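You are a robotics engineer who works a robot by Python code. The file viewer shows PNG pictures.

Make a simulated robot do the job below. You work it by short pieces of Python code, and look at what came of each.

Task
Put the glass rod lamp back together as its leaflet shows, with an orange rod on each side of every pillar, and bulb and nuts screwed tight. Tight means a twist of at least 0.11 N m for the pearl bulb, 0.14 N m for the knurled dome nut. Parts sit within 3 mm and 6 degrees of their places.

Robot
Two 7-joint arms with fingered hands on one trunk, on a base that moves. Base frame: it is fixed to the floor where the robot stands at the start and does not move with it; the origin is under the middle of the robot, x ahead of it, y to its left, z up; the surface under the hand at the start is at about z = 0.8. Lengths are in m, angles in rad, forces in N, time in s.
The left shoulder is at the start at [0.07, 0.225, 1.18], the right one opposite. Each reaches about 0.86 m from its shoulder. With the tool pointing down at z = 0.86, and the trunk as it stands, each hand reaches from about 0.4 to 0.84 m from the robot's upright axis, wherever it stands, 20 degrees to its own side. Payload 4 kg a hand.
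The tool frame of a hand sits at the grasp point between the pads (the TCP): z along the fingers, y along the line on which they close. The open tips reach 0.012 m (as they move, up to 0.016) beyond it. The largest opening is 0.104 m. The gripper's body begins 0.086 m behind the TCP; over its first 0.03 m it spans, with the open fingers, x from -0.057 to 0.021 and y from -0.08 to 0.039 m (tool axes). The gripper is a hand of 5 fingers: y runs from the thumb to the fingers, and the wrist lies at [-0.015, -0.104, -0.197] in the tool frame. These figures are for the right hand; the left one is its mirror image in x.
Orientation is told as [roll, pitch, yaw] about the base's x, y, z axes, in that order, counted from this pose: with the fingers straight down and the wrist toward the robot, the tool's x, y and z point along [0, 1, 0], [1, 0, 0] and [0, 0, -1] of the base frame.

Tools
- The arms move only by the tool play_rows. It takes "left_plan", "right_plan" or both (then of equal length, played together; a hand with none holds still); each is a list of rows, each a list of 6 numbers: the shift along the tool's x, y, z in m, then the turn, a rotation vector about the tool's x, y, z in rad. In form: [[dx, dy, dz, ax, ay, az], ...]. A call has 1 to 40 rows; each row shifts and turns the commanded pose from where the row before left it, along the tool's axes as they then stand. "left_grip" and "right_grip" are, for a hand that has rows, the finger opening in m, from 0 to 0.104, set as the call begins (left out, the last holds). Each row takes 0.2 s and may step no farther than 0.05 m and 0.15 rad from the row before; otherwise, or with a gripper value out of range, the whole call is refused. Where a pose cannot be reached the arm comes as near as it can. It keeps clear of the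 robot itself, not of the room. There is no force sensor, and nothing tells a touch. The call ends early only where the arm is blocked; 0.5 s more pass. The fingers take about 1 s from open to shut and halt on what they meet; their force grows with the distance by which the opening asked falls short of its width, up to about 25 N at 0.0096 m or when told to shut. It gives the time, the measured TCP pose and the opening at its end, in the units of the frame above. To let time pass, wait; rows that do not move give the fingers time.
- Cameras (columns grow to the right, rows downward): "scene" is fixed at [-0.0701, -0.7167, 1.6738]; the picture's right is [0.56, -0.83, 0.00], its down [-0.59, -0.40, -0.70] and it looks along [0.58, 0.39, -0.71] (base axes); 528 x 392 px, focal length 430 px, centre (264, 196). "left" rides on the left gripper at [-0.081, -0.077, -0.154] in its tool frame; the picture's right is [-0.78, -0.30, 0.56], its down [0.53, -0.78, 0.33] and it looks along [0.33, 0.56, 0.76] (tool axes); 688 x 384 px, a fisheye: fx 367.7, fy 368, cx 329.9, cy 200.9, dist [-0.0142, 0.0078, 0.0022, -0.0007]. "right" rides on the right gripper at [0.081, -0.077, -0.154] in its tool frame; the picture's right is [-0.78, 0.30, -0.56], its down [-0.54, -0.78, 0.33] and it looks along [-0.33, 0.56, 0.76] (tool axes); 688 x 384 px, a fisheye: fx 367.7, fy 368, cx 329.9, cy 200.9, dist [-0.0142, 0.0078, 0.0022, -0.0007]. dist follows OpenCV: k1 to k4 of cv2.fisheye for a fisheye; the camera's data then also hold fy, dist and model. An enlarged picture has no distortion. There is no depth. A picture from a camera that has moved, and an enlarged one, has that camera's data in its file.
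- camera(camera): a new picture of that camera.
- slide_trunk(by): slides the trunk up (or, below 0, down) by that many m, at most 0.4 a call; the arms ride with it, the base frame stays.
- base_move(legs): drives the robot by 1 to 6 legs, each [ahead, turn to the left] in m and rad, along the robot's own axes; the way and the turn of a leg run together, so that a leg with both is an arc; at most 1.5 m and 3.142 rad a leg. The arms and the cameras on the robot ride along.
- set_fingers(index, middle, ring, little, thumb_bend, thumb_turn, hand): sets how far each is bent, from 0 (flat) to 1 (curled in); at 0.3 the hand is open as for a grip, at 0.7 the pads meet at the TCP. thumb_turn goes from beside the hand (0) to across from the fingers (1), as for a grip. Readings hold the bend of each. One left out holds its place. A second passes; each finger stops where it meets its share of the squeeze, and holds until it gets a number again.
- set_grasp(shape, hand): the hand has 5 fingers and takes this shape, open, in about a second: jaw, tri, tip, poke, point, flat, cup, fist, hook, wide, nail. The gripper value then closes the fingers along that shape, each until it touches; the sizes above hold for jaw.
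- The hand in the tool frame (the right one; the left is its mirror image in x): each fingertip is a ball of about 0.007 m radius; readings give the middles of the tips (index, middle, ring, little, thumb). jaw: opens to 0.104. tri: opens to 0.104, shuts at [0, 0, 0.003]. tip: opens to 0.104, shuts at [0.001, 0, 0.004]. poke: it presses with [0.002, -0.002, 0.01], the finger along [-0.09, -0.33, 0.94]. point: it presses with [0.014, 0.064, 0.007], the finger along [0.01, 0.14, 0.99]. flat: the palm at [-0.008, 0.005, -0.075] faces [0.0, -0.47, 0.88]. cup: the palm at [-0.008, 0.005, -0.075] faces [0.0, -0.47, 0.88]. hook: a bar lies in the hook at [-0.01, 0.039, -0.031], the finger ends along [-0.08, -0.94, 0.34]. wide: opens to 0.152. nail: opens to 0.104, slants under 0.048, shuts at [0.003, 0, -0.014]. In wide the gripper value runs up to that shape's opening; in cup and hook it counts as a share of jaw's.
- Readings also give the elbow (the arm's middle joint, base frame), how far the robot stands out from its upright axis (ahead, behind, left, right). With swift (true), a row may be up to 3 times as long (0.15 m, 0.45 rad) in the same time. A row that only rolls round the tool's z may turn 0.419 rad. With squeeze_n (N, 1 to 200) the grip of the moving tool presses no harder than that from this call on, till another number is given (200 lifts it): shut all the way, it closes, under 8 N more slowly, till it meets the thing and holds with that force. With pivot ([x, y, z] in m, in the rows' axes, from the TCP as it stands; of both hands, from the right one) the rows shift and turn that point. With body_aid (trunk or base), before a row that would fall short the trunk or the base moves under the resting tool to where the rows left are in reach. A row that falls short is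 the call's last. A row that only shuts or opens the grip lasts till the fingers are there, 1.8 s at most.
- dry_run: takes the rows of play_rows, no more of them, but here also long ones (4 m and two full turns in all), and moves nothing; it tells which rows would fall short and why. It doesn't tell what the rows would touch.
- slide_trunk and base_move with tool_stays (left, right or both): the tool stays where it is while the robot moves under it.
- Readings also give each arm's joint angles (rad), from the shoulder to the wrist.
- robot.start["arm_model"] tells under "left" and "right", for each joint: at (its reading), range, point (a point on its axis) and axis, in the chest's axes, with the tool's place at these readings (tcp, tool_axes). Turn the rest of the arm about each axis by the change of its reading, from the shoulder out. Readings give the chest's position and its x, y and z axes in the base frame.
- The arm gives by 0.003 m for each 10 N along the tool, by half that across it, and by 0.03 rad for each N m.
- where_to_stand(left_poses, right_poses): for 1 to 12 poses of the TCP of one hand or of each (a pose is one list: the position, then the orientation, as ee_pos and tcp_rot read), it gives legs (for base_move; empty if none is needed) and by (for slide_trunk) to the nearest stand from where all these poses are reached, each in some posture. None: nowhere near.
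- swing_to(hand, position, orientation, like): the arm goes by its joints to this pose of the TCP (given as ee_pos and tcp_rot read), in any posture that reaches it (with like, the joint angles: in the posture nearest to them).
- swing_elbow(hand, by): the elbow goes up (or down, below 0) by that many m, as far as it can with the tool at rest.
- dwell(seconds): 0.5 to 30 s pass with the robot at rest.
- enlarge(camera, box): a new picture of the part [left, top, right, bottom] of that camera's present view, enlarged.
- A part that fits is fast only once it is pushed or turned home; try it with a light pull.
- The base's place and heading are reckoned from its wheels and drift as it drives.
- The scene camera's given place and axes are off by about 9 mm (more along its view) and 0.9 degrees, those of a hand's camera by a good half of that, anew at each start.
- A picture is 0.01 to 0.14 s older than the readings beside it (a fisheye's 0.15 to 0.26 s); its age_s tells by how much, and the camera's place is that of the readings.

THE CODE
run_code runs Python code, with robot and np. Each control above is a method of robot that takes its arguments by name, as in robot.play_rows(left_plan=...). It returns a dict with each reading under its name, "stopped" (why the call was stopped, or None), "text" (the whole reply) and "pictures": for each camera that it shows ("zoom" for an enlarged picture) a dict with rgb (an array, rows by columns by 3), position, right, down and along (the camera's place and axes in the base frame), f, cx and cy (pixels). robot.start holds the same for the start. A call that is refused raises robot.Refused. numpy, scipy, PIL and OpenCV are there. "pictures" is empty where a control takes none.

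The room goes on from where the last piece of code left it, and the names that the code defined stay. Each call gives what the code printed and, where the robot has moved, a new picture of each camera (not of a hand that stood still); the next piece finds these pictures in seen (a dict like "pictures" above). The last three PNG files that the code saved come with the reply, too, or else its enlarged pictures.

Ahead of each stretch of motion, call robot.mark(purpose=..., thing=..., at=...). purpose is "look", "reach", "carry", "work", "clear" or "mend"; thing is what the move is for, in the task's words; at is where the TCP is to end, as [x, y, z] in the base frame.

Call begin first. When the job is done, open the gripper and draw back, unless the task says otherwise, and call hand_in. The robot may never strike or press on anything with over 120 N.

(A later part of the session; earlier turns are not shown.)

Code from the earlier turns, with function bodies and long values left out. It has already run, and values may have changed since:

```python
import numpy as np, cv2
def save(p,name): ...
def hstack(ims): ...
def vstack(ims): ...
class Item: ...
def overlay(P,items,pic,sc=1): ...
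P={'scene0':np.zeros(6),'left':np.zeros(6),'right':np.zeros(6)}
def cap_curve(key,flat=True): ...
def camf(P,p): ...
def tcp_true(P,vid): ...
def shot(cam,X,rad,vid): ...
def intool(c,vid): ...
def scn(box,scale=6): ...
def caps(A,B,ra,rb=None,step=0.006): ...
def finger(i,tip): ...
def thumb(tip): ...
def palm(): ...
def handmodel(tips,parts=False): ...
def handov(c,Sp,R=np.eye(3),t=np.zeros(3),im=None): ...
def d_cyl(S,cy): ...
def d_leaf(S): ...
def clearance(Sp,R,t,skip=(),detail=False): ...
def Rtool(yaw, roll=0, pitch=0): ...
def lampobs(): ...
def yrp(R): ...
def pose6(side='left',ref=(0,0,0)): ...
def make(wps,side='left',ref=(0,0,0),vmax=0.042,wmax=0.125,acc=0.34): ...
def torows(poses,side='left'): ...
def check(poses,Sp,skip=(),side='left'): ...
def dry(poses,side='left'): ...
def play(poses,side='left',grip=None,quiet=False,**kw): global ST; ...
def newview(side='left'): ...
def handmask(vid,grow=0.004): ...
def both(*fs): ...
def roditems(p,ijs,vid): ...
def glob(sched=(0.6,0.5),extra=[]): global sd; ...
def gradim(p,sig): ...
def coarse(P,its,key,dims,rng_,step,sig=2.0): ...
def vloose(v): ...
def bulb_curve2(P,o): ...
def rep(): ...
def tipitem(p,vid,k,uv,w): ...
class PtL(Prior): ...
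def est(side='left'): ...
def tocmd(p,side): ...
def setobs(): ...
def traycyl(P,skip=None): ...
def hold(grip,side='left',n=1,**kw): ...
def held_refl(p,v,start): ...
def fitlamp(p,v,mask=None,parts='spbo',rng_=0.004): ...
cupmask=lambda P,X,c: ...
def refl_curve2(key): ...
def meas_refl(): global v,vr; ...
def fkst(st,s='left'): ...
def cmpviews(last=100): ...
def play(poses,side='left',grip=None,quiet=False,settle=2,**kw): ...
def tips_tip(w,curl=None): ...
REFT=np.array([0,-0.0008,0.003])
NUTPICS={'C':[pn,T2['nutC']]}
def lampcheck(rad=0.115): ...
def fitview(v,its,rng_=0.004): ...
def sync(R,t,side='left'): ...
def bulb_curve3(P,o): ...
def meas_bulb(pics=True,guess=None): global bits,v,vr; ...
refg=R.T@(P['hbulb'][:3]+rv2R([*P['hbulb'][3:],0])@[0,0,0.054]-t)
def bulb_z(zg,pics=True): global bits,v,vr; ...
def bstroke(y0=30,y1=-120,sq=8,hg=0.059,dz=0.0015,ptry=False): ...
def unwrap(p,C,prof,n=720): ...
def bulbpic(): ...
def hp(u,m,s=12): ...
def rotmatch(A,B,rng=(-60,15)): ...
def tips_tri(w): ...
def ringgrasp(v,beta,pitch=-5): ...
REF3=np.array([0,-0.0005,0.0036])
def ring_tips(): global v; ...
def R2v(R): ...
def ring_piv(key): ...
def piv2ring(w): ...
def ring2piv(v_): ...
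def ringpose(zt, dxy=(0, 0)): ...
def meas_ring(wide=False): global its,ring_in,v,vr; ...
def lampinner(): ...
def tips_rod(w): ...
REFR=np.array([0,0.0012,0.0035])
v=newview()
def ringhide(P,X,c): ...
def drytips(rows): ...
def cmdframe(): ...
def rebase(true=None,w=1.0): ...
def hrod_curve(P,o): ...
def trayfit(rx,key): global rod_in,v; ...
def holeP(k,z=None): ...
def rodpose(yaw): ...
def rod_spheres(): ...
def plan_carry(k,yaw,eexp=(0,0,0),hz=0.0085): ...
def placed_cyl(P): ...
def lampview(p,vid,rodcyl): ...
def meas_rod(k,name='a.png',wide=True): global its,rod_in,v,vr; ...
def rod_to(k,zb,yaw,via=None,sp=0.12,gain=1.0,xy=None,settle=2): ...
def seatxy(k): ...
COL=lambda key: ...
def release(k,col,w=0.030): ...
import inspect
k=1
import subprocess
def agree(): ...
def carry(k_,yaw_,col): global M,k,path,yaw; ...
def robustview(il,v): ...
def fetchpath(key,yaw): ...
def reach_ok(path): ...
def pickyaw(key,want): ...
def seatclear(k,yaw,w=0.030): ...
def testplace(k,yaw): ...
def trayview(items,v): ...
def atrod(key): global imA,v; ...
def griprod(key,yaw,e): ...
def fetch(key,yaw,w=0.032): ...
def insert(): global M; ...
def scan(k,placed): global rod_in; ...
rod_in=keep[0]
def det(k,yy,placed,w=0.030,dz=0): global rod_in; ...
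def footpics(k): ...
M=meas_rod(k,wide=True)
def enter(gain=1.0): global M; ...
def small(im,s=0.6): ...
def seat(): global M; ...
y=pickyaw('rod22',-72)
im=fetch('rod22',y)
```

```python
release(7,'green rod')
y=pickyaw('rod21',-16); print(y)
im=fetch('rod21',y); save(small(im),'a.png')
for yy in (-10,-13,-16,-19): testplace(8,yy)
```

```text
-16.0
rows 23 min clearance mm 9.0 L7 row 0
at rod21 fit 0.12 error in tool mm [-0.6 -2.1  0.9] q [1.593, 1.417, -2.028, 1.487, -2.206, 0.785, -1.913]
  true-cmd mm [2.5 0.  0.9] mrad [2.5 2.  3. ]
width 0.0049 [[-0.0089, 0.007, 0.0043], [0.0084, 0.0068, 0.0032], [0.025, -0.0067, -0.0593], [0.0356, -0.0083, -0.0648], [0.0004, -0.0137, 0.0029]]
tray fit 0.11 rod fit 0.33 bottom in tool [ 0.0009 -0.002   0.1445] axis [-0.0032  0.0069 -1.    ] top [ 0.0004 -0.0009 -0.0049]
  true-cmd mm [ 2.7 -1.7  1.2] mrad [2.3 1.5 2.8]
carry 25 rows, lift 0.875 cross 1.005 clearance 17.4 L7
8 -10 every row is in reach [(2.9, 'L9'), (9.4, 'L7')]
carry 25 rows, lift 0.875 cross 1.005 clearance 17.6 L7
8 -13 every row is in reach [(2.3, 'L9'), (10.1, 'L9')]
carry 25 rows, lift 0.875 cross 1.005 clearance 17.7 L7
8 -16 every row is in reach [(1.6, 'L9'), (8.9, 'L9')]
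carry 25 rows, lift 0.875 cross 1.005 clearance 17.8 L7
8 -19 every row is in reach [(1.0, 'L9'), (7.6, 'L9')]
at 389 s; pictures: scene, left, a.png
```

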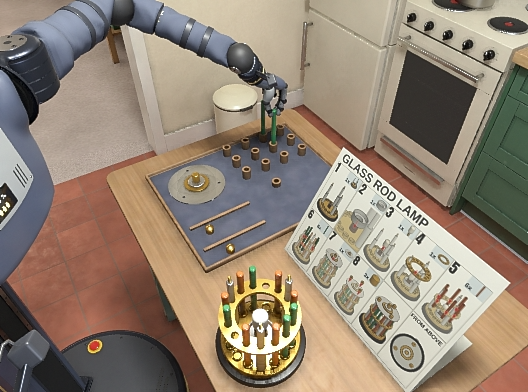

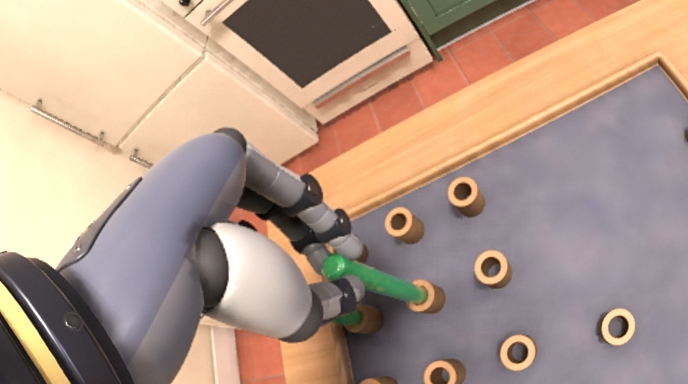

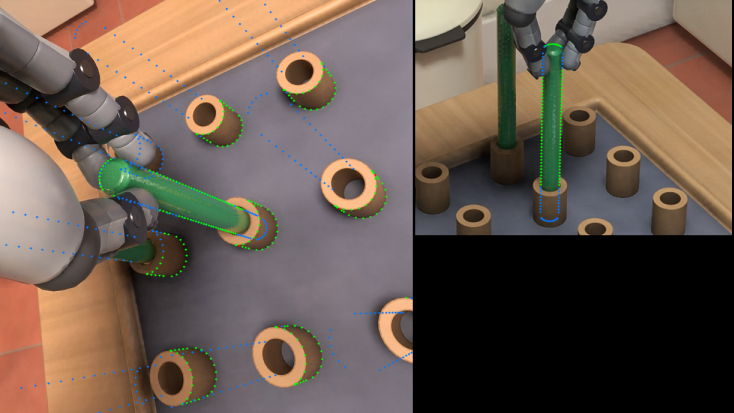

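```python
carry(8,-12,'green rod'); save(small(M['im']),'a.png')
for yy in (-6,-9,-12,-15,-18): print(yy,[(round(float(a)*1e3,1),b) for a,b in seatclear(8,yy)])
```

```text
carry 25 rows, lift 0.875 cross 1.005 clearance 17.5 L7
fits 0.19 0.20 0.61 [107, 82, 100] | bottom over ring 8.6 over plate 96.5 | hole off [ 0.3 -5.4] socket off [ 0.8 -8. ] tilt [-0.22  2.1 ] | top in tool [ 0.7 -1.1 -5.7]
views [(107, 0.48), (82, 0.71), (100, 0.67)]
  true-cmd mm [-0.4 -0.1 -0. ] mrad [-1.1  0.2 -2.9]
q [1.717, -0.119, -1.756, 1.6, -1.834, 1.923, -0.658] rod_in (array([-0.0047, -0.0053,  0.1435]), array([ 0.0362,  0.0281, -0.9989]))
-6 [(2.6, 'L7'), (8.0, 'L7')]
-9 [(3.0, 'L7'), (9.2, 'L7')]
-12 [(2.5, 'L9'), (10.4, 'L7')]
-15 [(1.8, 'L9'), (9.7, 'L9')]
-18 [(1.2, 'L9'), (8.5, 'L9')]
at 396 s; pictures: scene, left, a.png
```

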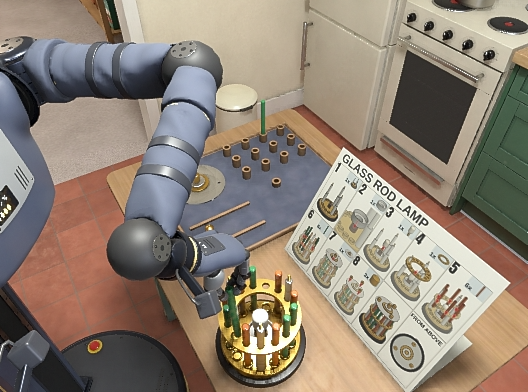

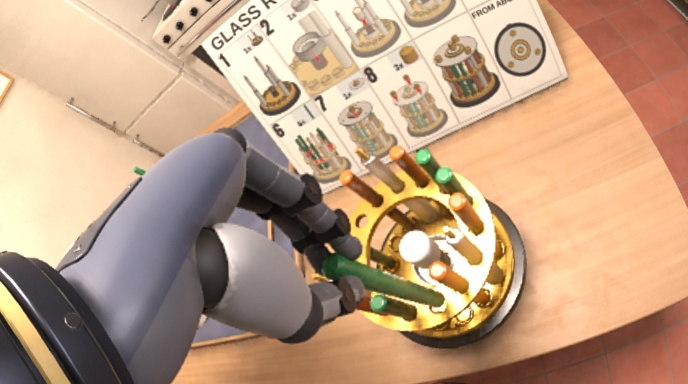

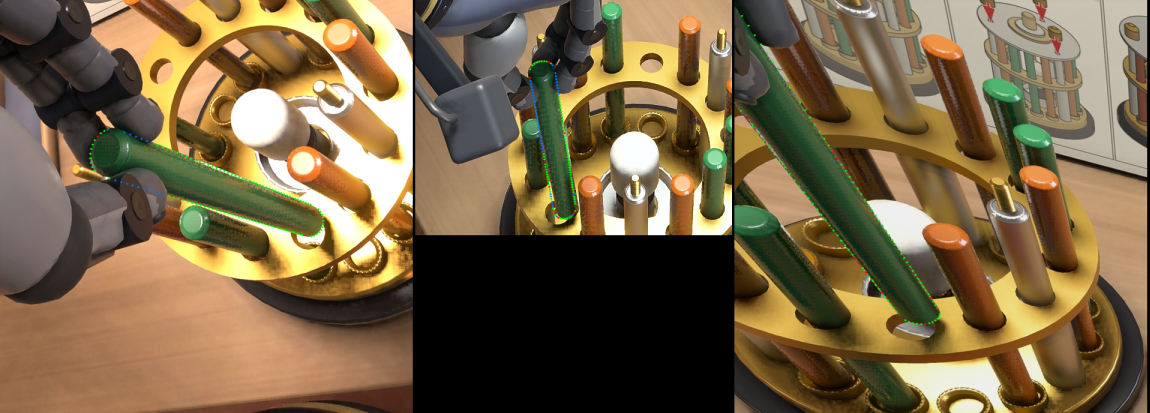

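```python
hold(None,n=3,settle=0,quiet=True)
M=meas_rod(k,wide=True,name=None); agree(); rebase(tcp_true(P,v)); print(rod_in); save(small(M['im']),'a.png')
```

```text
fits 0.16 0.22 0.44 [108, 85, 98] | bottom over ring 7.9 over plate 95.7 | hole off [ 2.1 -7. ] socket off [  3.4 -11.5] tilt [-0.76  3.27] | top in tool [ 1.1 -1.  -5.2]
views [(108, 0.37), (85, 0.35), (98, 0.53)]
  true-cmd mm [-0.1  1.  -0.3] mrad [-1.1  0.4 -2.8]
(array([-0.007 , -0.0031,  0.144 ]), array([ 0.0543,  0.0142, -0.9984]))
at 397 s; pictures: scene, a.png
```

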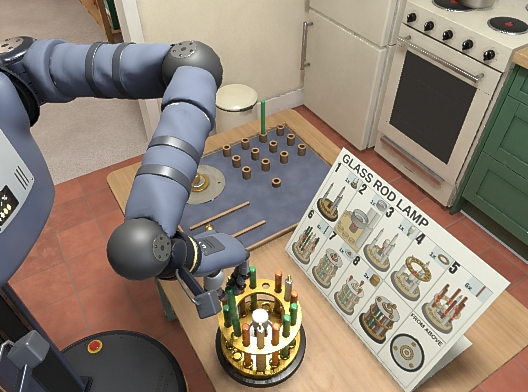

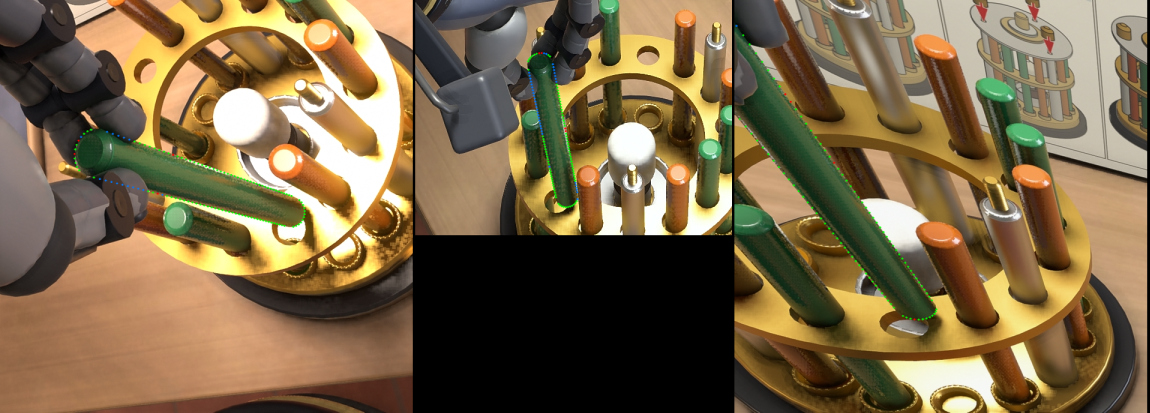

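```python
yaw=-10
o=rodpose(yaw); h=holeP(k)
pp=make([(np.r_[h[:2],h[2]+0.0035,o],0.001,0.12),(np.r_[h[:2],0.83,o],0,0.3)],ref=rod_in[0]); assert reach_ok(pp)
ok=insert()
```

```text
room [(3.4, 'L7'), (9.6, 'L7')]
fits 0.18 0.22 0.45 [105, 23, 97] | bottom over ring 4.0 over plate 91.8 | hole off [0.2 3.6] socket off [-0.7  6.7] tilt [ 0.66 -1.68] | top in tool [ 1.  -0.4 -4.8]
views [(105, 0.46), (23, 0.44), (97, 0.44)]
  true-cmd mm [1.2 0.6 0.2] mrad [-2.   2.7  0.4]
Traceback (most recent call last):
  File "code144", line 4, in <module>
    ok=insert()
  File "code124", line 8, in insert
    assert M['fit']<0.7 and np.linalg.norm(M['hole'])<0.003
           ^^^^^^^^^^^^^^^^^^^^^^^^^^^^^^^^^^^^^^^^^^^^^^^^
AssertionError
at 399 s; pictures: scene, left, a.png
```

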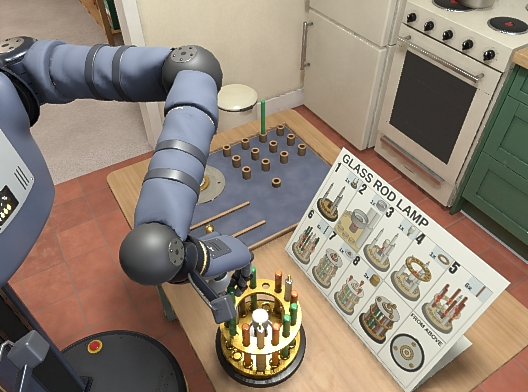

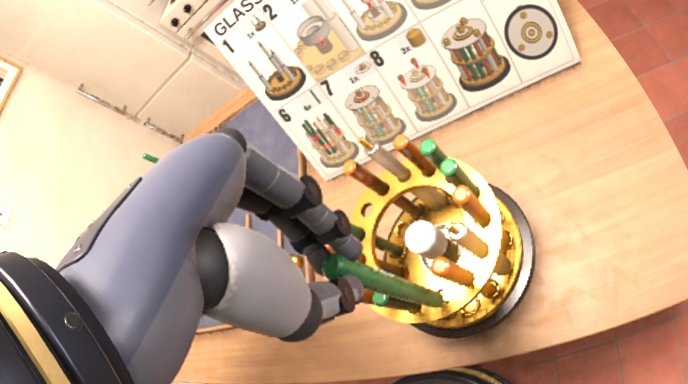

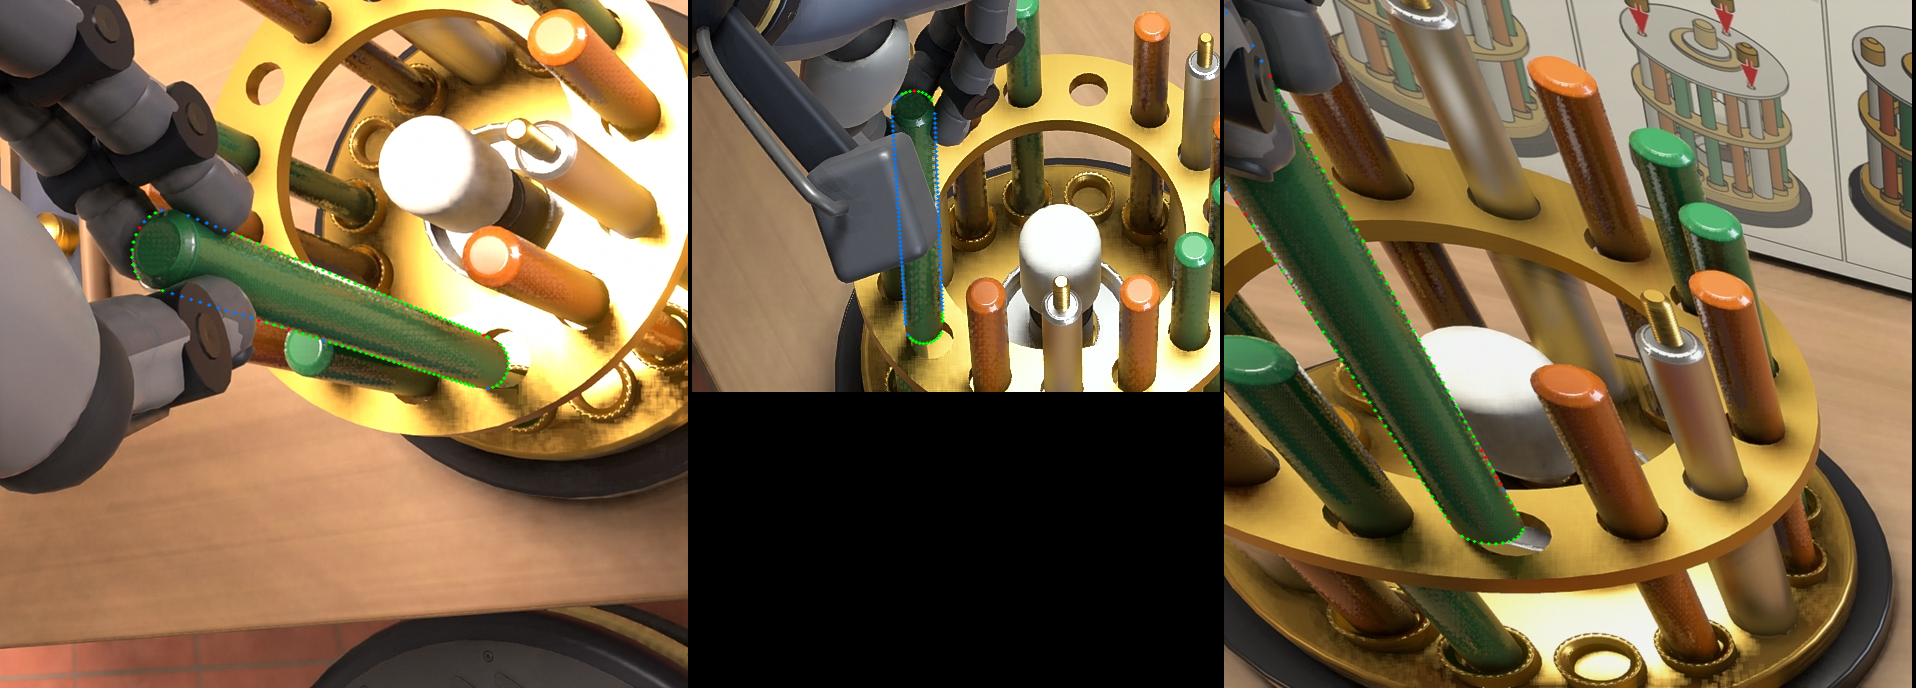

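```python
print(rod_in,ST['left_fingertips'])
hold(None,n=2,settle=0,quiet=True)
M=meas_rod(k,wide=True,name=None); agree(); rebase(tcp_true(P,v)); print(rod_in,ST['left_fingertips'])
```

```text
(array([-0.0029, -0.0046,  0.1445]), array([ 0.0261,  0.0286, -0.9992])) [[-0.0078, 0.0076, 0.0038], [0.0085, 0.0073, 0.0055], [0.0249, -0.0051, -0.066], [0.038, -0.0047, -0.0704], [0.0018, -0.0132, 0.0029]]
fits 0.18 0.20 0.47 [107, 24, 100] | bottom over ring 3.7 over plate 91.6 | hole off [0.4 3.7] socket off [-0.5  6.8] tilt [ 0.69 -1.69] | top in tool [ 1.  -0.3 -4.7]
views [(107, 0.51), (24, 0.27), (100, 0.46)]
  true-cmd mm [ 1.4  0.6 -0. ] mrad [-2.2  2.8  0.4]
(array([-0.0028, -0.0046,  0.1446]), array([ 0.0258,  0.0291, -0.9992])) [[-0.0078, 0.0076, 0.0038], [0.0085, 0.0073, 0.0055], [0.0249, -0.0051, -0.066], [0.038, -0.0047, -0.0704], [0.0018, -0.0132, 0.0029]]
at 400 s; pictures: scene, 2050_zoom.png, 2052_zoom.png, 2054_zoom.png
```

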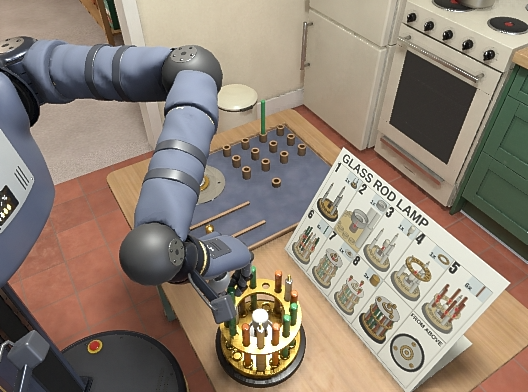

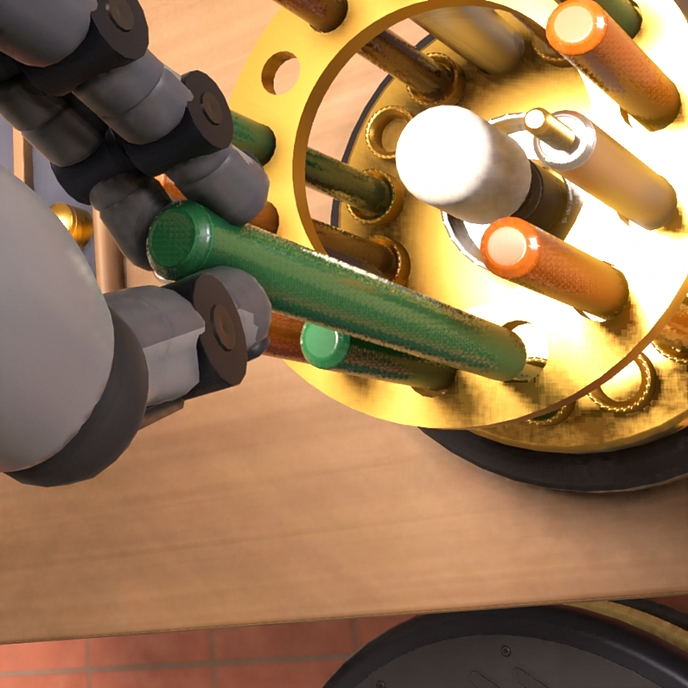

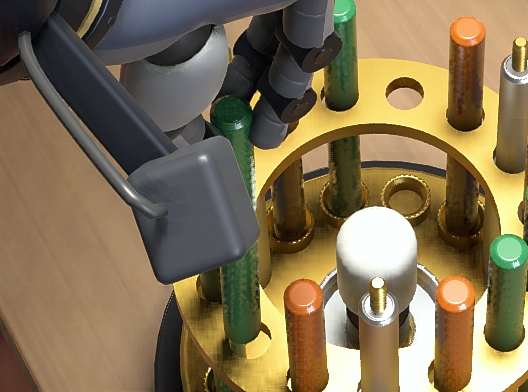

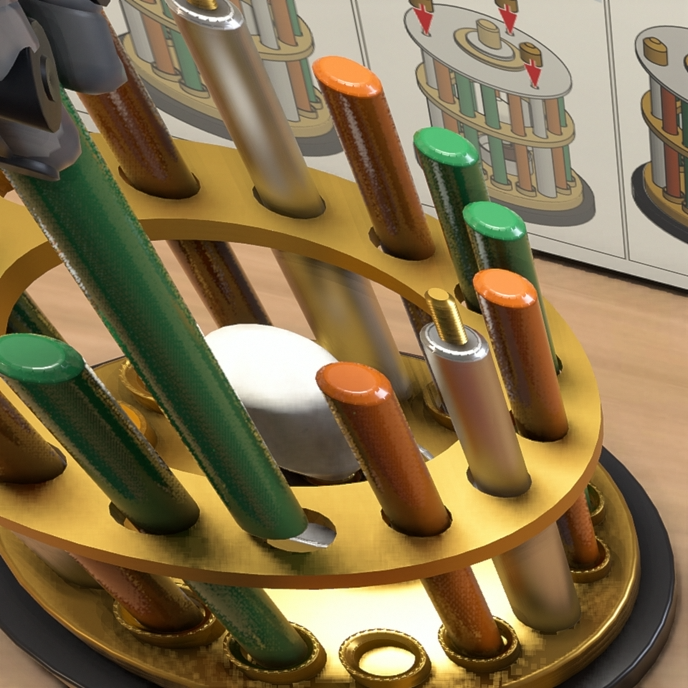

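```python
ok=insert()
```

```text
room [(3.2, 'L7'), (9.4, 'L7')]
fits 0.20 0.19 0.43 [107, 43, 100] | bottom over ring 4.0 over plate 91.9 | hole off [-0.1  0.7] socket off [-0.3  1.6] tilt [ 0.24 -0.23] | top in tool [ 1.  -0.3 -4.8]
views [(107, 0.38), (43, 0.41), (100, 0.46)]
  true-cmd mm [2.  0.9 0.3] mrad [-0.9  5.8  3.5]
fits 0.21 0.21 0.53 [90, 26, 82] | bottom over ring -12.3 over plate 75.5 | hole off [-1.6 -0.5] socket off [-1.4  0.2] tilt [-0.04 -0.08] | top in tool [ 1.1 -0.2 -4.5]
views [(90, 0.52), (26, 0.36), (82, 0.6)]
  true-cmd mm [ 0.6 -0.3  0.4] mrad [2.5 2.8 1.7]
fits 0.18 0.18 0.60 [49, 24, 55, 18, 0, 36] | bottom over ring -76.5 over plate 11.3 | hole off [0.6 0. ] socket off [1.  1.5] tilt [-0.24 -0.65] | top in tool [ 0.7 -0.6 -5.1]
fits 0.17 0.20 0.57 [49, 24, 55, 18, 0, 36] | bottom over ring -76.5 over plate 11.3 | hole off [0.6 0. ] socket off [1.  1.5] tilt [-0.23 -0.65] | top in tool [ 0.7 -0.6 -5.1]
  true-cmd mm [ 0.9 -0.2 -0.6] mrad [ 4.4  1.6 -1. ]
fits 0.19 0.21 0.77 [39, 23, 48, 10, 1, 26] | bottom over ring -86.5 over plate 1.3 | hole off [ 0.7 -0.2] socket off [0.8 0. ] tilt [-0.05  0.24] | top in tool [ 0.8 -0.4 -5. ]
views [(39, 0.62), (23, 1.04), (48, 0.65), (10, 0.54), (1, 0.18), (26, 1.16)]
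  true-cmd mm [ 1.7  0.3 -0.4] mrad [ 3.9 -1.8 -2.3]
lamp shift mm/mrad [-0.01  0.05 -1.43] med 0.44
seated True
at 405 s; pictures: scene, left, a.png, c.png
```

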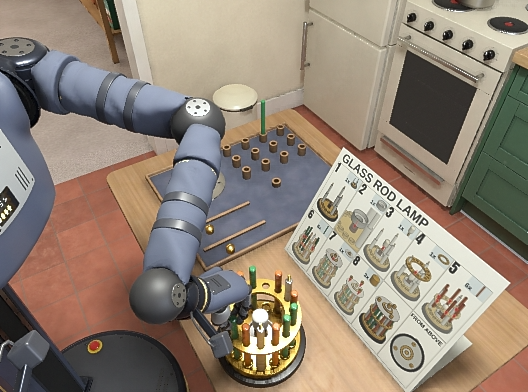

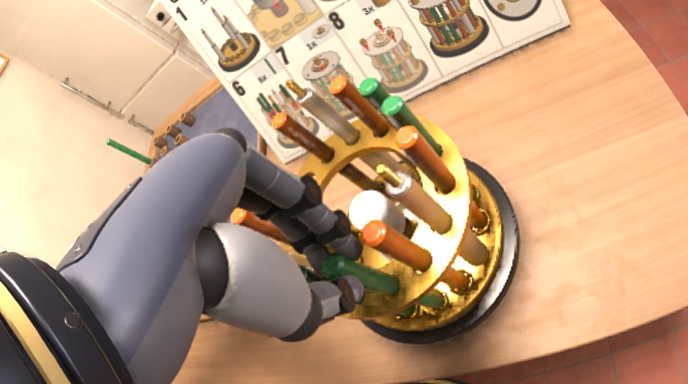

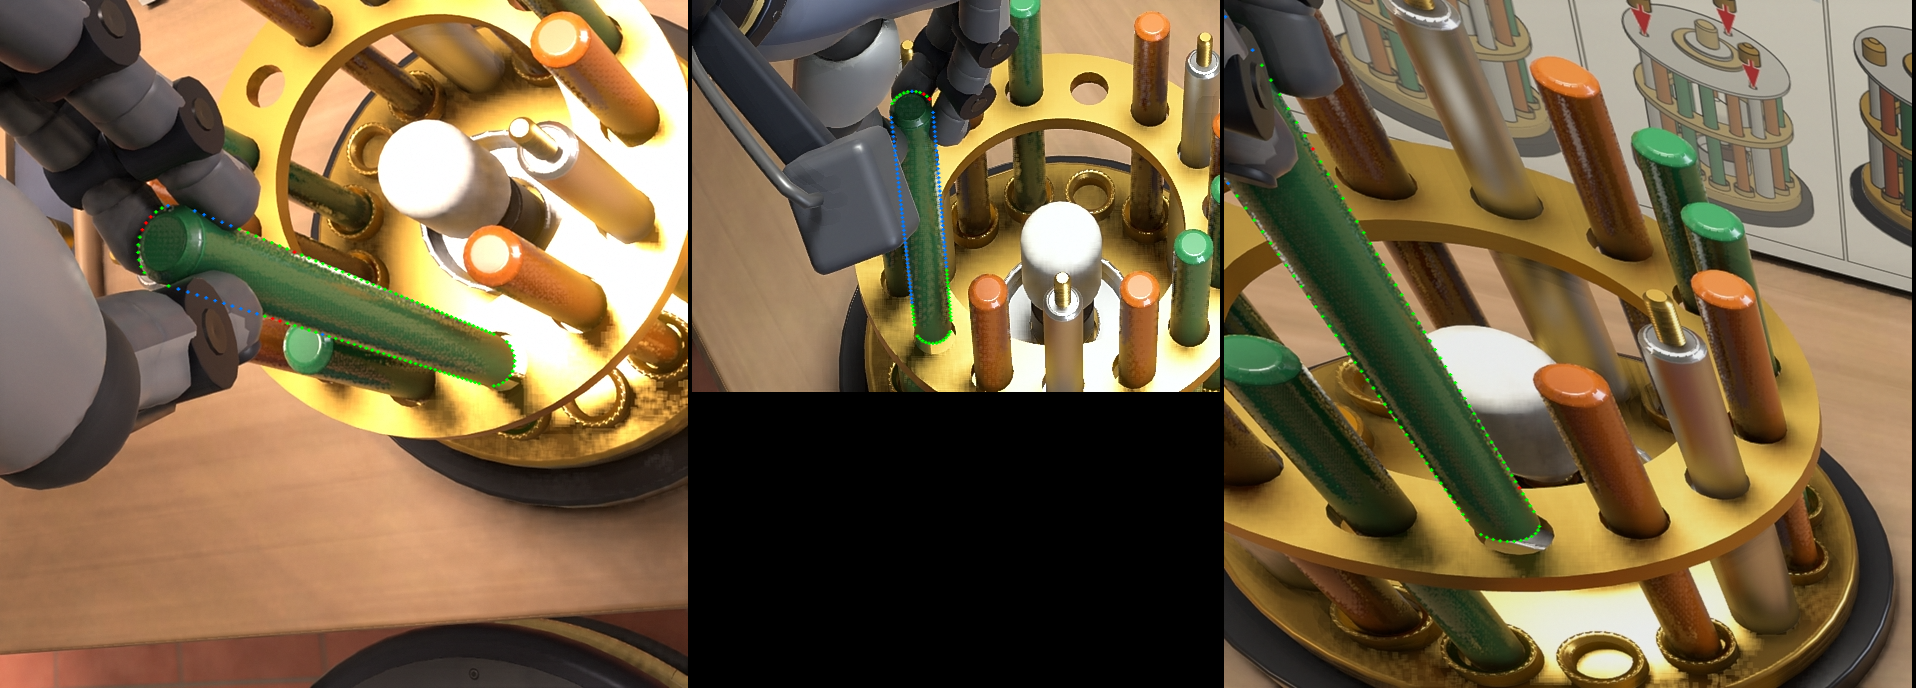

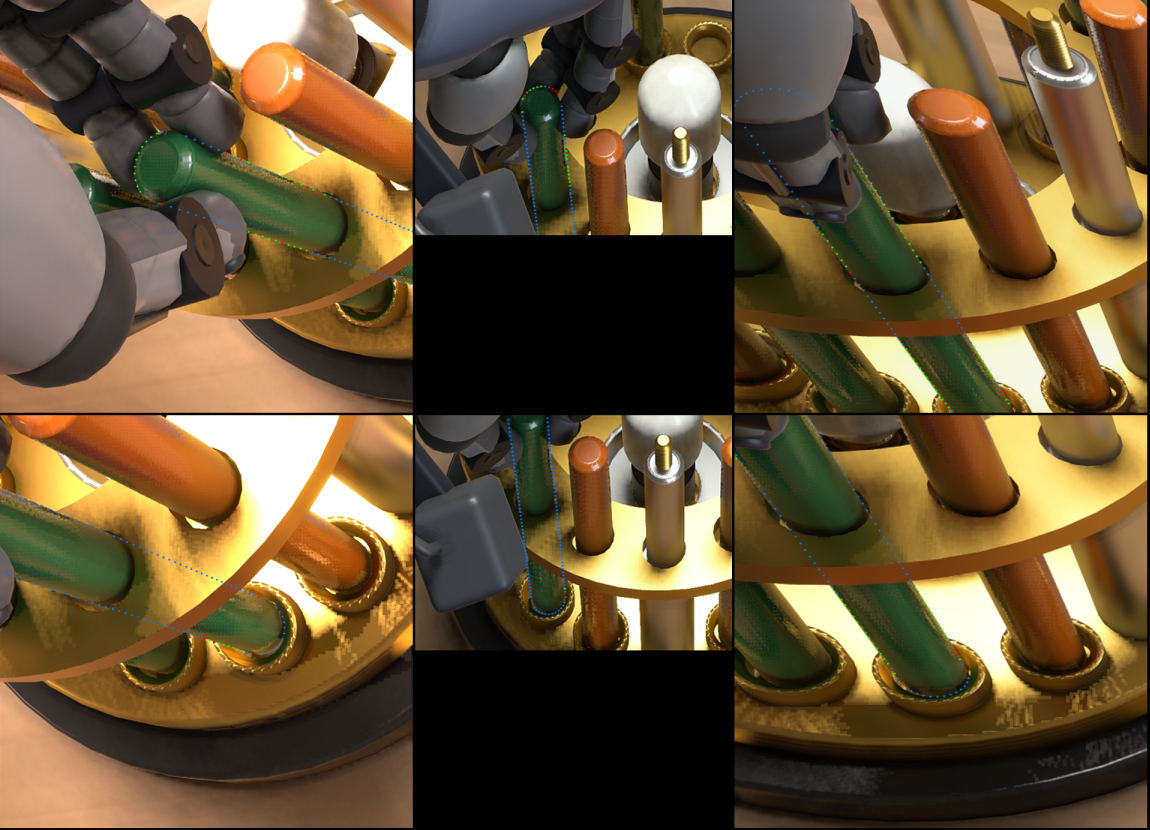

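```python
release(8,'green rod')
y=pickyaw('rod20',5); print(y)
im=fetch('rod20',y); save(small(im),'a.png')
for yy in (15,20,25): testplace(2,yy)
```

```text
5.0
rows 25 min clearance mm 7.7 L8 row 0
at rod20 fit 0.18 error in tool mm [-0.9 -1.3 -1.2] q [1.698, 1.442, -2.14, 1.445, -2.213, 0.948, -1.653]
  true-cmd mm [ 1.1  0.  -1.1] mrad [-3.9 -0.4  0.5]
width 0.002 [[-0.0086, 0.0053, 0.0043], [0.0085, 0.0081, 0.0043], [0.0251, -0.0074, -0.062], [0.0356, -0.0065, -0.0679], [0.0007, -0.0132, 0.0032]]
tray fit 0.13 rod fit 0.39 bottom in tool [ 0.0005 -0.0007  0.1423] axis [-0.0006  0.0025 -1.    ] top [ 0.0004 -0.0003 -0.0071]
  true-cmd mm [ 1.5  0.4 -1.3] mrad [-2.5 -1.3  0.3]
carry 24 rows, lift 0.875 cross 1.005 clearance 21.4 L1
2 15 every row is in reach [(4.7, 'L1'), (13.8, 'L3')]
carry 24 rows, lift 0.875 cross 1.005 clearance 21.5 L3
2 20 every row is in reach [(5.4, 'L1'), (15.5, 'L3')]
carry 24 rows, lift 0.875 cross 1.005 clearance 21.3 L3
2 25 every row is in reach [(6.3, 'L1'), (15.5, 'L1')]
at 415 s; pictures: scene, left, a.png
```

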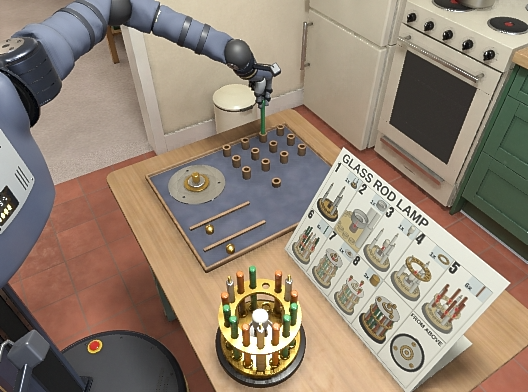

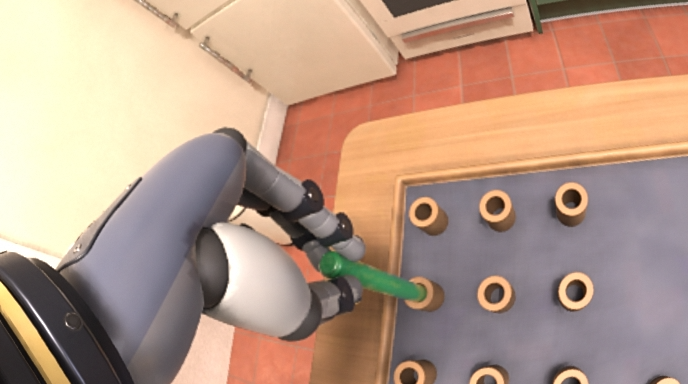

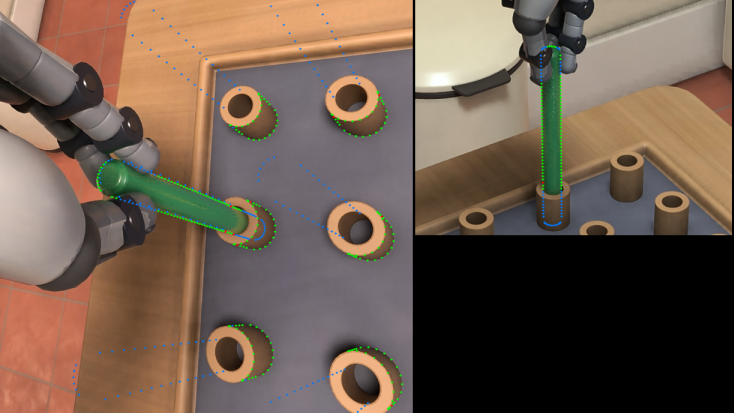

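```python
carry(2,21,'green rod'); save(small(M['im']),'a.png')
```

```text
carry 24 rows, lift 0.875 cross 1.005 clearance 21.5 L3
fits 0.31 0.23 0.25 [105, 93, 0] | bottom over ring 5.0 over plate 92.9 | hole off [-2.   3.8] socket off [-4.2  6.7] tilt [ 1.49 -1.68] | top in tool [-0.4  1.1 -6.9]
views [(105, 0.25), (93, 0.25), (0, None)]
  true-cmd mm [-0.1 -0.5 -2.2] mrad [-1.   3.3  0.3]
q [1.92, -0.009, -2.084, 1.463, -1.407, 1.752, -0.422] rod_in (array([ 0.004 , -0.0056,  0.1423]), array([-0.0288,  0.0447, -0.9986]))
at 421 s; pictures: scene, left, a.png
```

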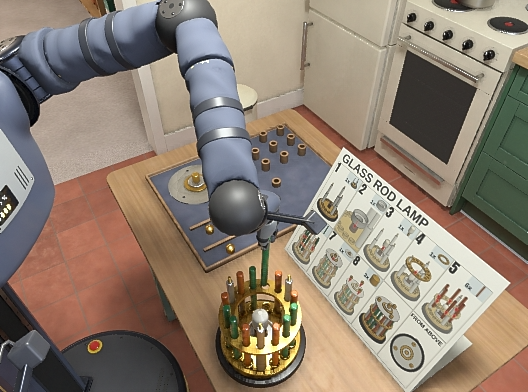

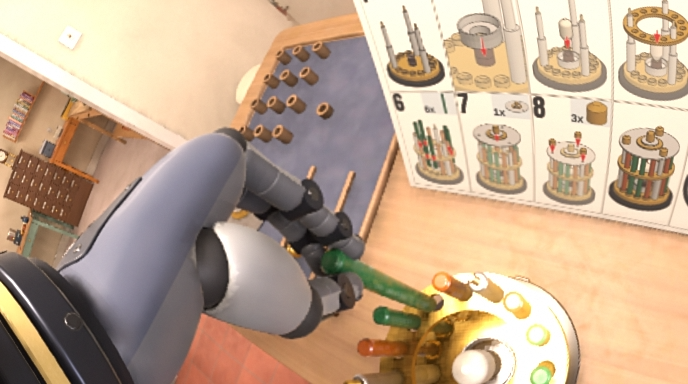

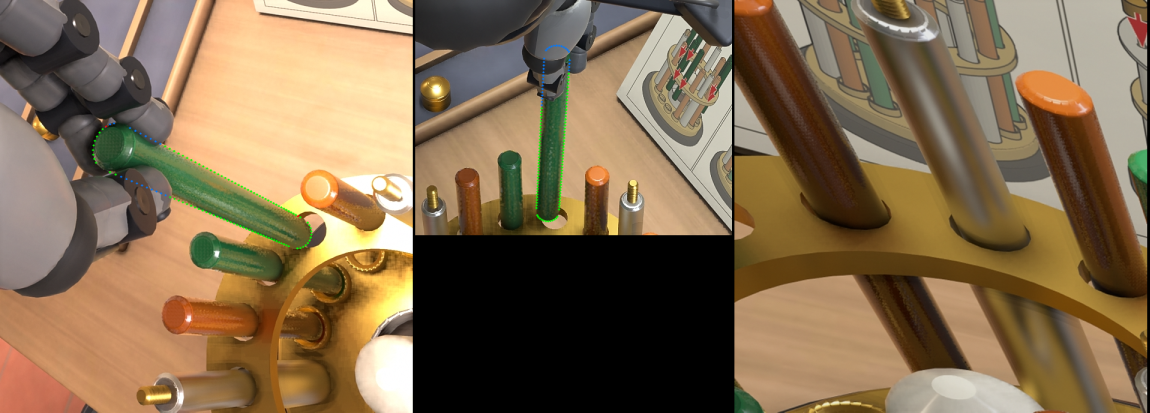

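```python
o=rodpose(yaw); h=holeP(k)
pp=make([(np.r_[h[:2],h[2]+0.0035,o],0.001,0.12),(np.r_[h[:2],0.83,o],0,0.3)],ref=rod_in[0]); assert reach_ok(pp)
ok=insert()
```

```text
room [(5.3, 'L3'), (15.9, 'L3')]
fits 0.28 0.22 0.29 [105, 94, 0] | bottom over ring 3.5 over plate 91.3 | hole off [-0.  -0.1] socket off [-0.9 -0.4] tilt [0.66 0.47] | top in tool [ 0.6  2.1 -5.5]
views [(105, 0.34), (94, 0.2), (0, None)]
  true-cmd mm [ 1.4 -0.5 -0.5] mrad [-0.7  2.4  1.9]
fits 0.30 0.21 0.21 [87, 75, 2] | bottom over ring -11.0 over plate 76.9 | hole off [-1.1  0.8] socket off [-1.1  1.7] tilt [-0.02 -0.34] | top in tool [ 0.1  1.5 -6.7]
views [(87, 0.19), (75, 0.22), (2, 0.82)]
  true-cmd mm [ 0.4  0.  -0.6] mrad [-2.5  2.4  3.3]
fits 0.30 0.22 0.46 [47, 25, 29, 14, 24, 22] | bottom over ring -75.8 over plate 12.0 | hole off [1.4 0.1] socket off [0.6 1.2] tilt [ 0.63 -0.47] | top in tool [ 0.   1.5 -6.9]
fits 0.29 0.23 0.46 [47, 25, 29, 14, 24, 22] | bottom over ring -75.8 over plate 12.0 | hole off [1.4 0.1] socket off [0.5 1.2] tilt [ 0.64 -0.47] | top in tool [ 0.   1.5 -6.9]
  true-cmd mm [ 2.8  0.1 -0.6] mrad [4.  1.9 5.7]
fits 0.29 0.20 0.49 [44, 19, 31, 12, 28, 18] | bottom over ring -85.8 over plate 2.1 | hole off [-0.5 -0.9] socket off [ 0.  -0.6] tilt [-0.35  0.03] | top in tool [-0.1  1.3 -7.2]
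views [(44, 0.42), (19, 0.28), (31, 0.41), (12, 0.44), (28, 0.83), (18, 0.62)]
  true-cmd mm [ 2.1 -0.4  0.3] mrad [-2.  3. -1.]
lamp shift mm/mrad [-0.05  0.1  -0.55] med 0.38
seated True
at 427 s; pictures: scene, left, a.png, c.png
```

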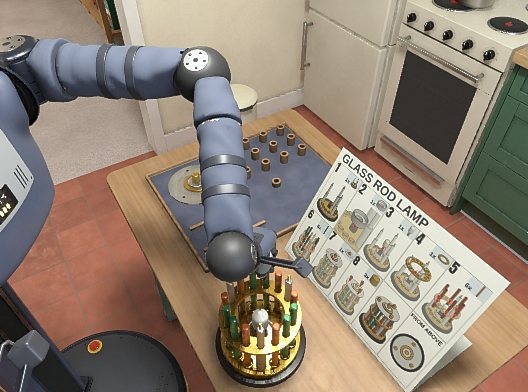

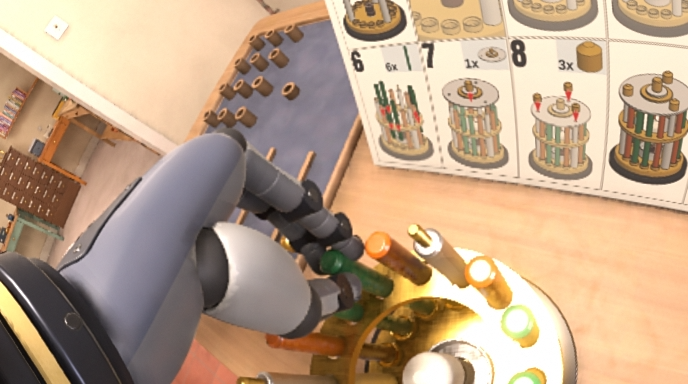

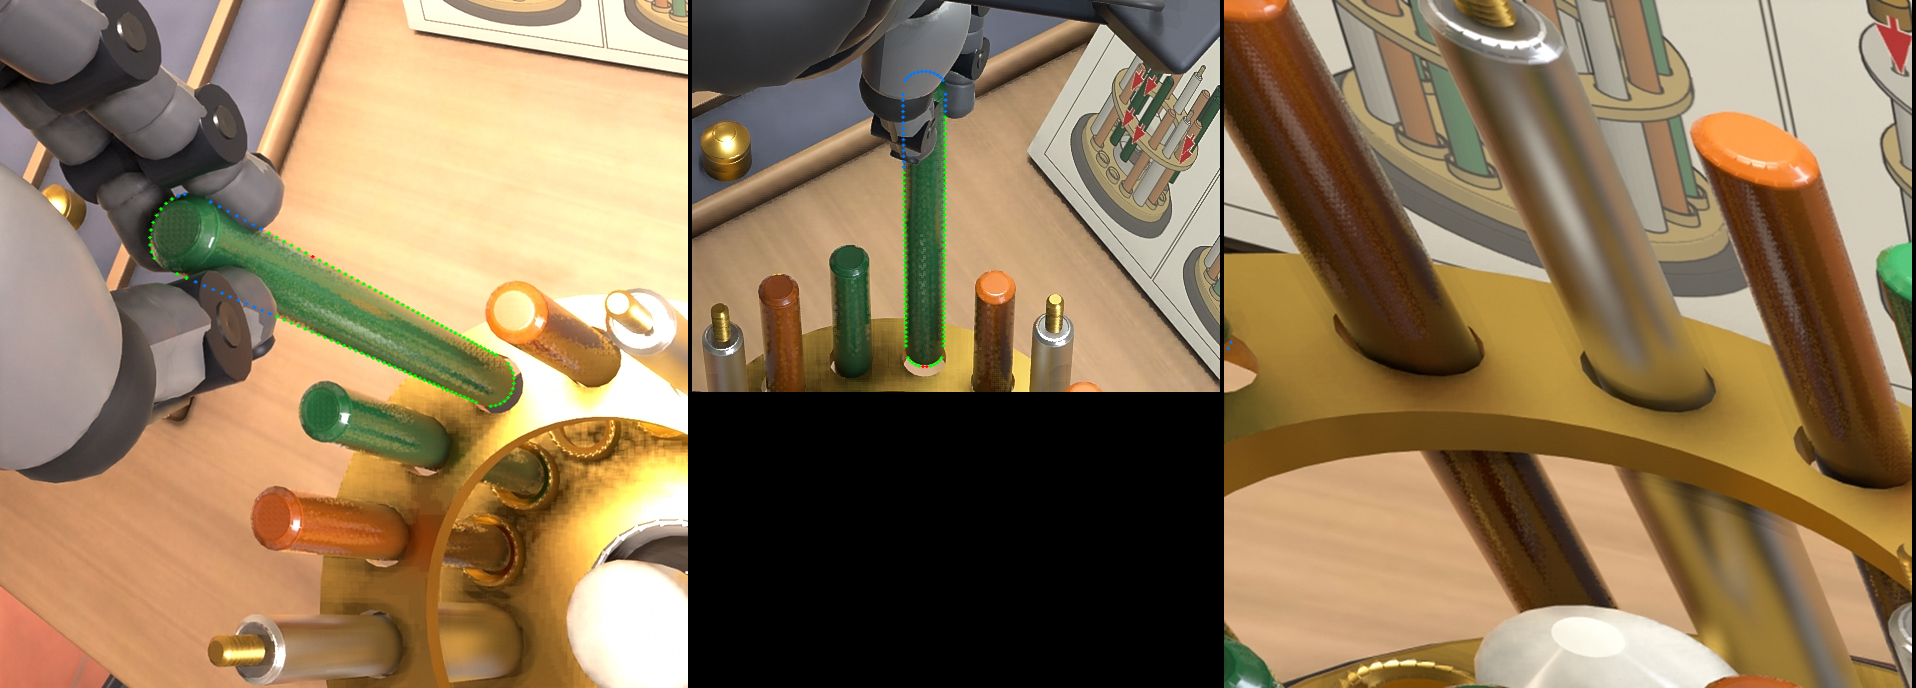

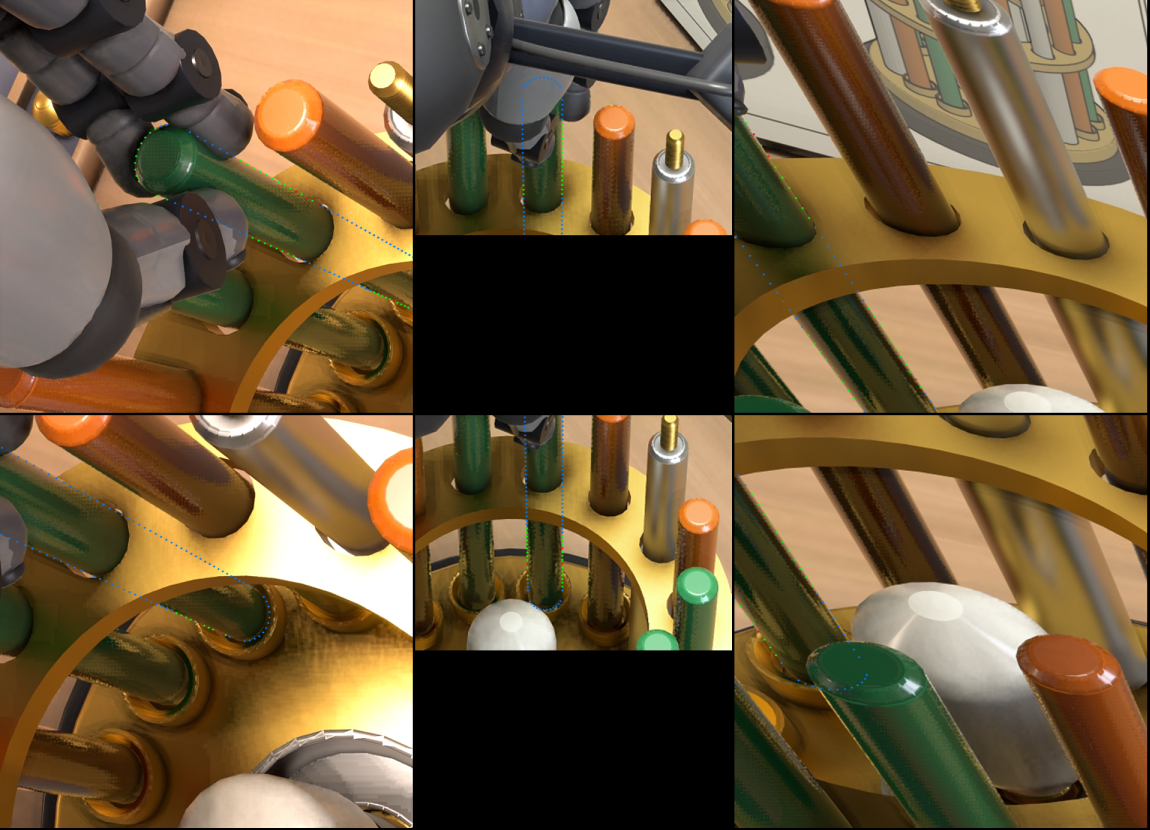

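```python
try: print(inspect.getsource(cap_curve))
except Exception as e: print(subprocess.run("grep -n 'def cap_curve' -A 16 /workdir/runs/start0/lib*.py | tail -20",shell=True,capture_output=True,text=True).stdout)
print(P['cap'],P['capd'],REF3,REFT,REFR,refg)
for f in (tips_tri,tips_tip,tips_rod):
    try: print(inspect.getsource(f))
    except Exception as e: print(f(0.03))
pc=shot('scene',(*P['cap'][:2],0.82),0.09,None); pk=shot('scene',(*P['cap'][:2],0.828),0.035,None)
pn=[shot('scene',(*P['pt_nut'+q][:2],0.816),0.03,None) for q in 'AB']
itc=Item(pc,camf,cap_curve('cap'),['cap']); itk=Item(pk,camf,cap_curve('cap'),['cap']); itc.assoc(P,0.6); itk.assoc(P,0.6)
save(vstack([hstack([overlay(P,[itc],pc),overlay(P,[itk],pk),pk['rgb']]),hstack([p['rgb'] for p in pn])]),'a.png')
print(type(NUTPICS), NUTPICS.keys() if isinstance(NUTPICS,dict) else len(NUTPICS))
```

```text
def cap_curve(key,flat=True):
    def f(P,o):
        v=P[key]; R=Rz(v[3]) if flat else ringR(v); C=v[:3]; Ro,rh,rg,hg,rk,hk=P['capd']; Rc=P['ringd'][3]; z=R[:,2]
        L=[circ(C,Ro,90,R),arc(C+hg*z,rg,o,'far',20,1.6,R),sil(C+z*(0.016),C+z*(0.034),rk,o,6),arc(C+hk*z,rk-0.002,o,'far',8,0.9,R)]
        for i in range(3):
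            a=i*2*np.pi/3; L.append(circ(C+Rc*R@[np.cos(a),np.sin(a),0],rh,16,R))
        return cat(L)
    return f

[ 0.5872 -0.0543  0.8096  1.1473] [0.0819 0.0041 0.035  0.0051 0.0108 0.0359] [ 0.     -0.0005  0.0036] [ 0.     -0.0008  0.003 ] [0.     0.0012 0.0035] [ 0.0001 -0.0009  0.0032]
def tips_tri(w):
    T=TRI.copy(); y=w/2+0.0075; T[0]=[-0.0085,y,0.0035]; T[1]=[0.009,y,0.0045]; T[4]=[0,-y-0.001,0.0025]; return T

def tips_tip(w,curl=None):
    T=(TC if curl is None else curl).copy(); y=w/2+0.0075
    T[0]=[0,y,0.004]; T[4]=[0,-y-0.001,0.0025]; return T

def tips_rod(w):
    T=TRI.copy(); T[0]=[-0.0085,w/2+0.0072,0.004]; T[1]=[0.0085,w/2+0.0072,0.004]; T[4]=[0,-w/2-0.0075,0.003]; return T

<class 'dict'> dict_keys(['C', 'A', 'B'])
at 427 s; pictures: a.png
```

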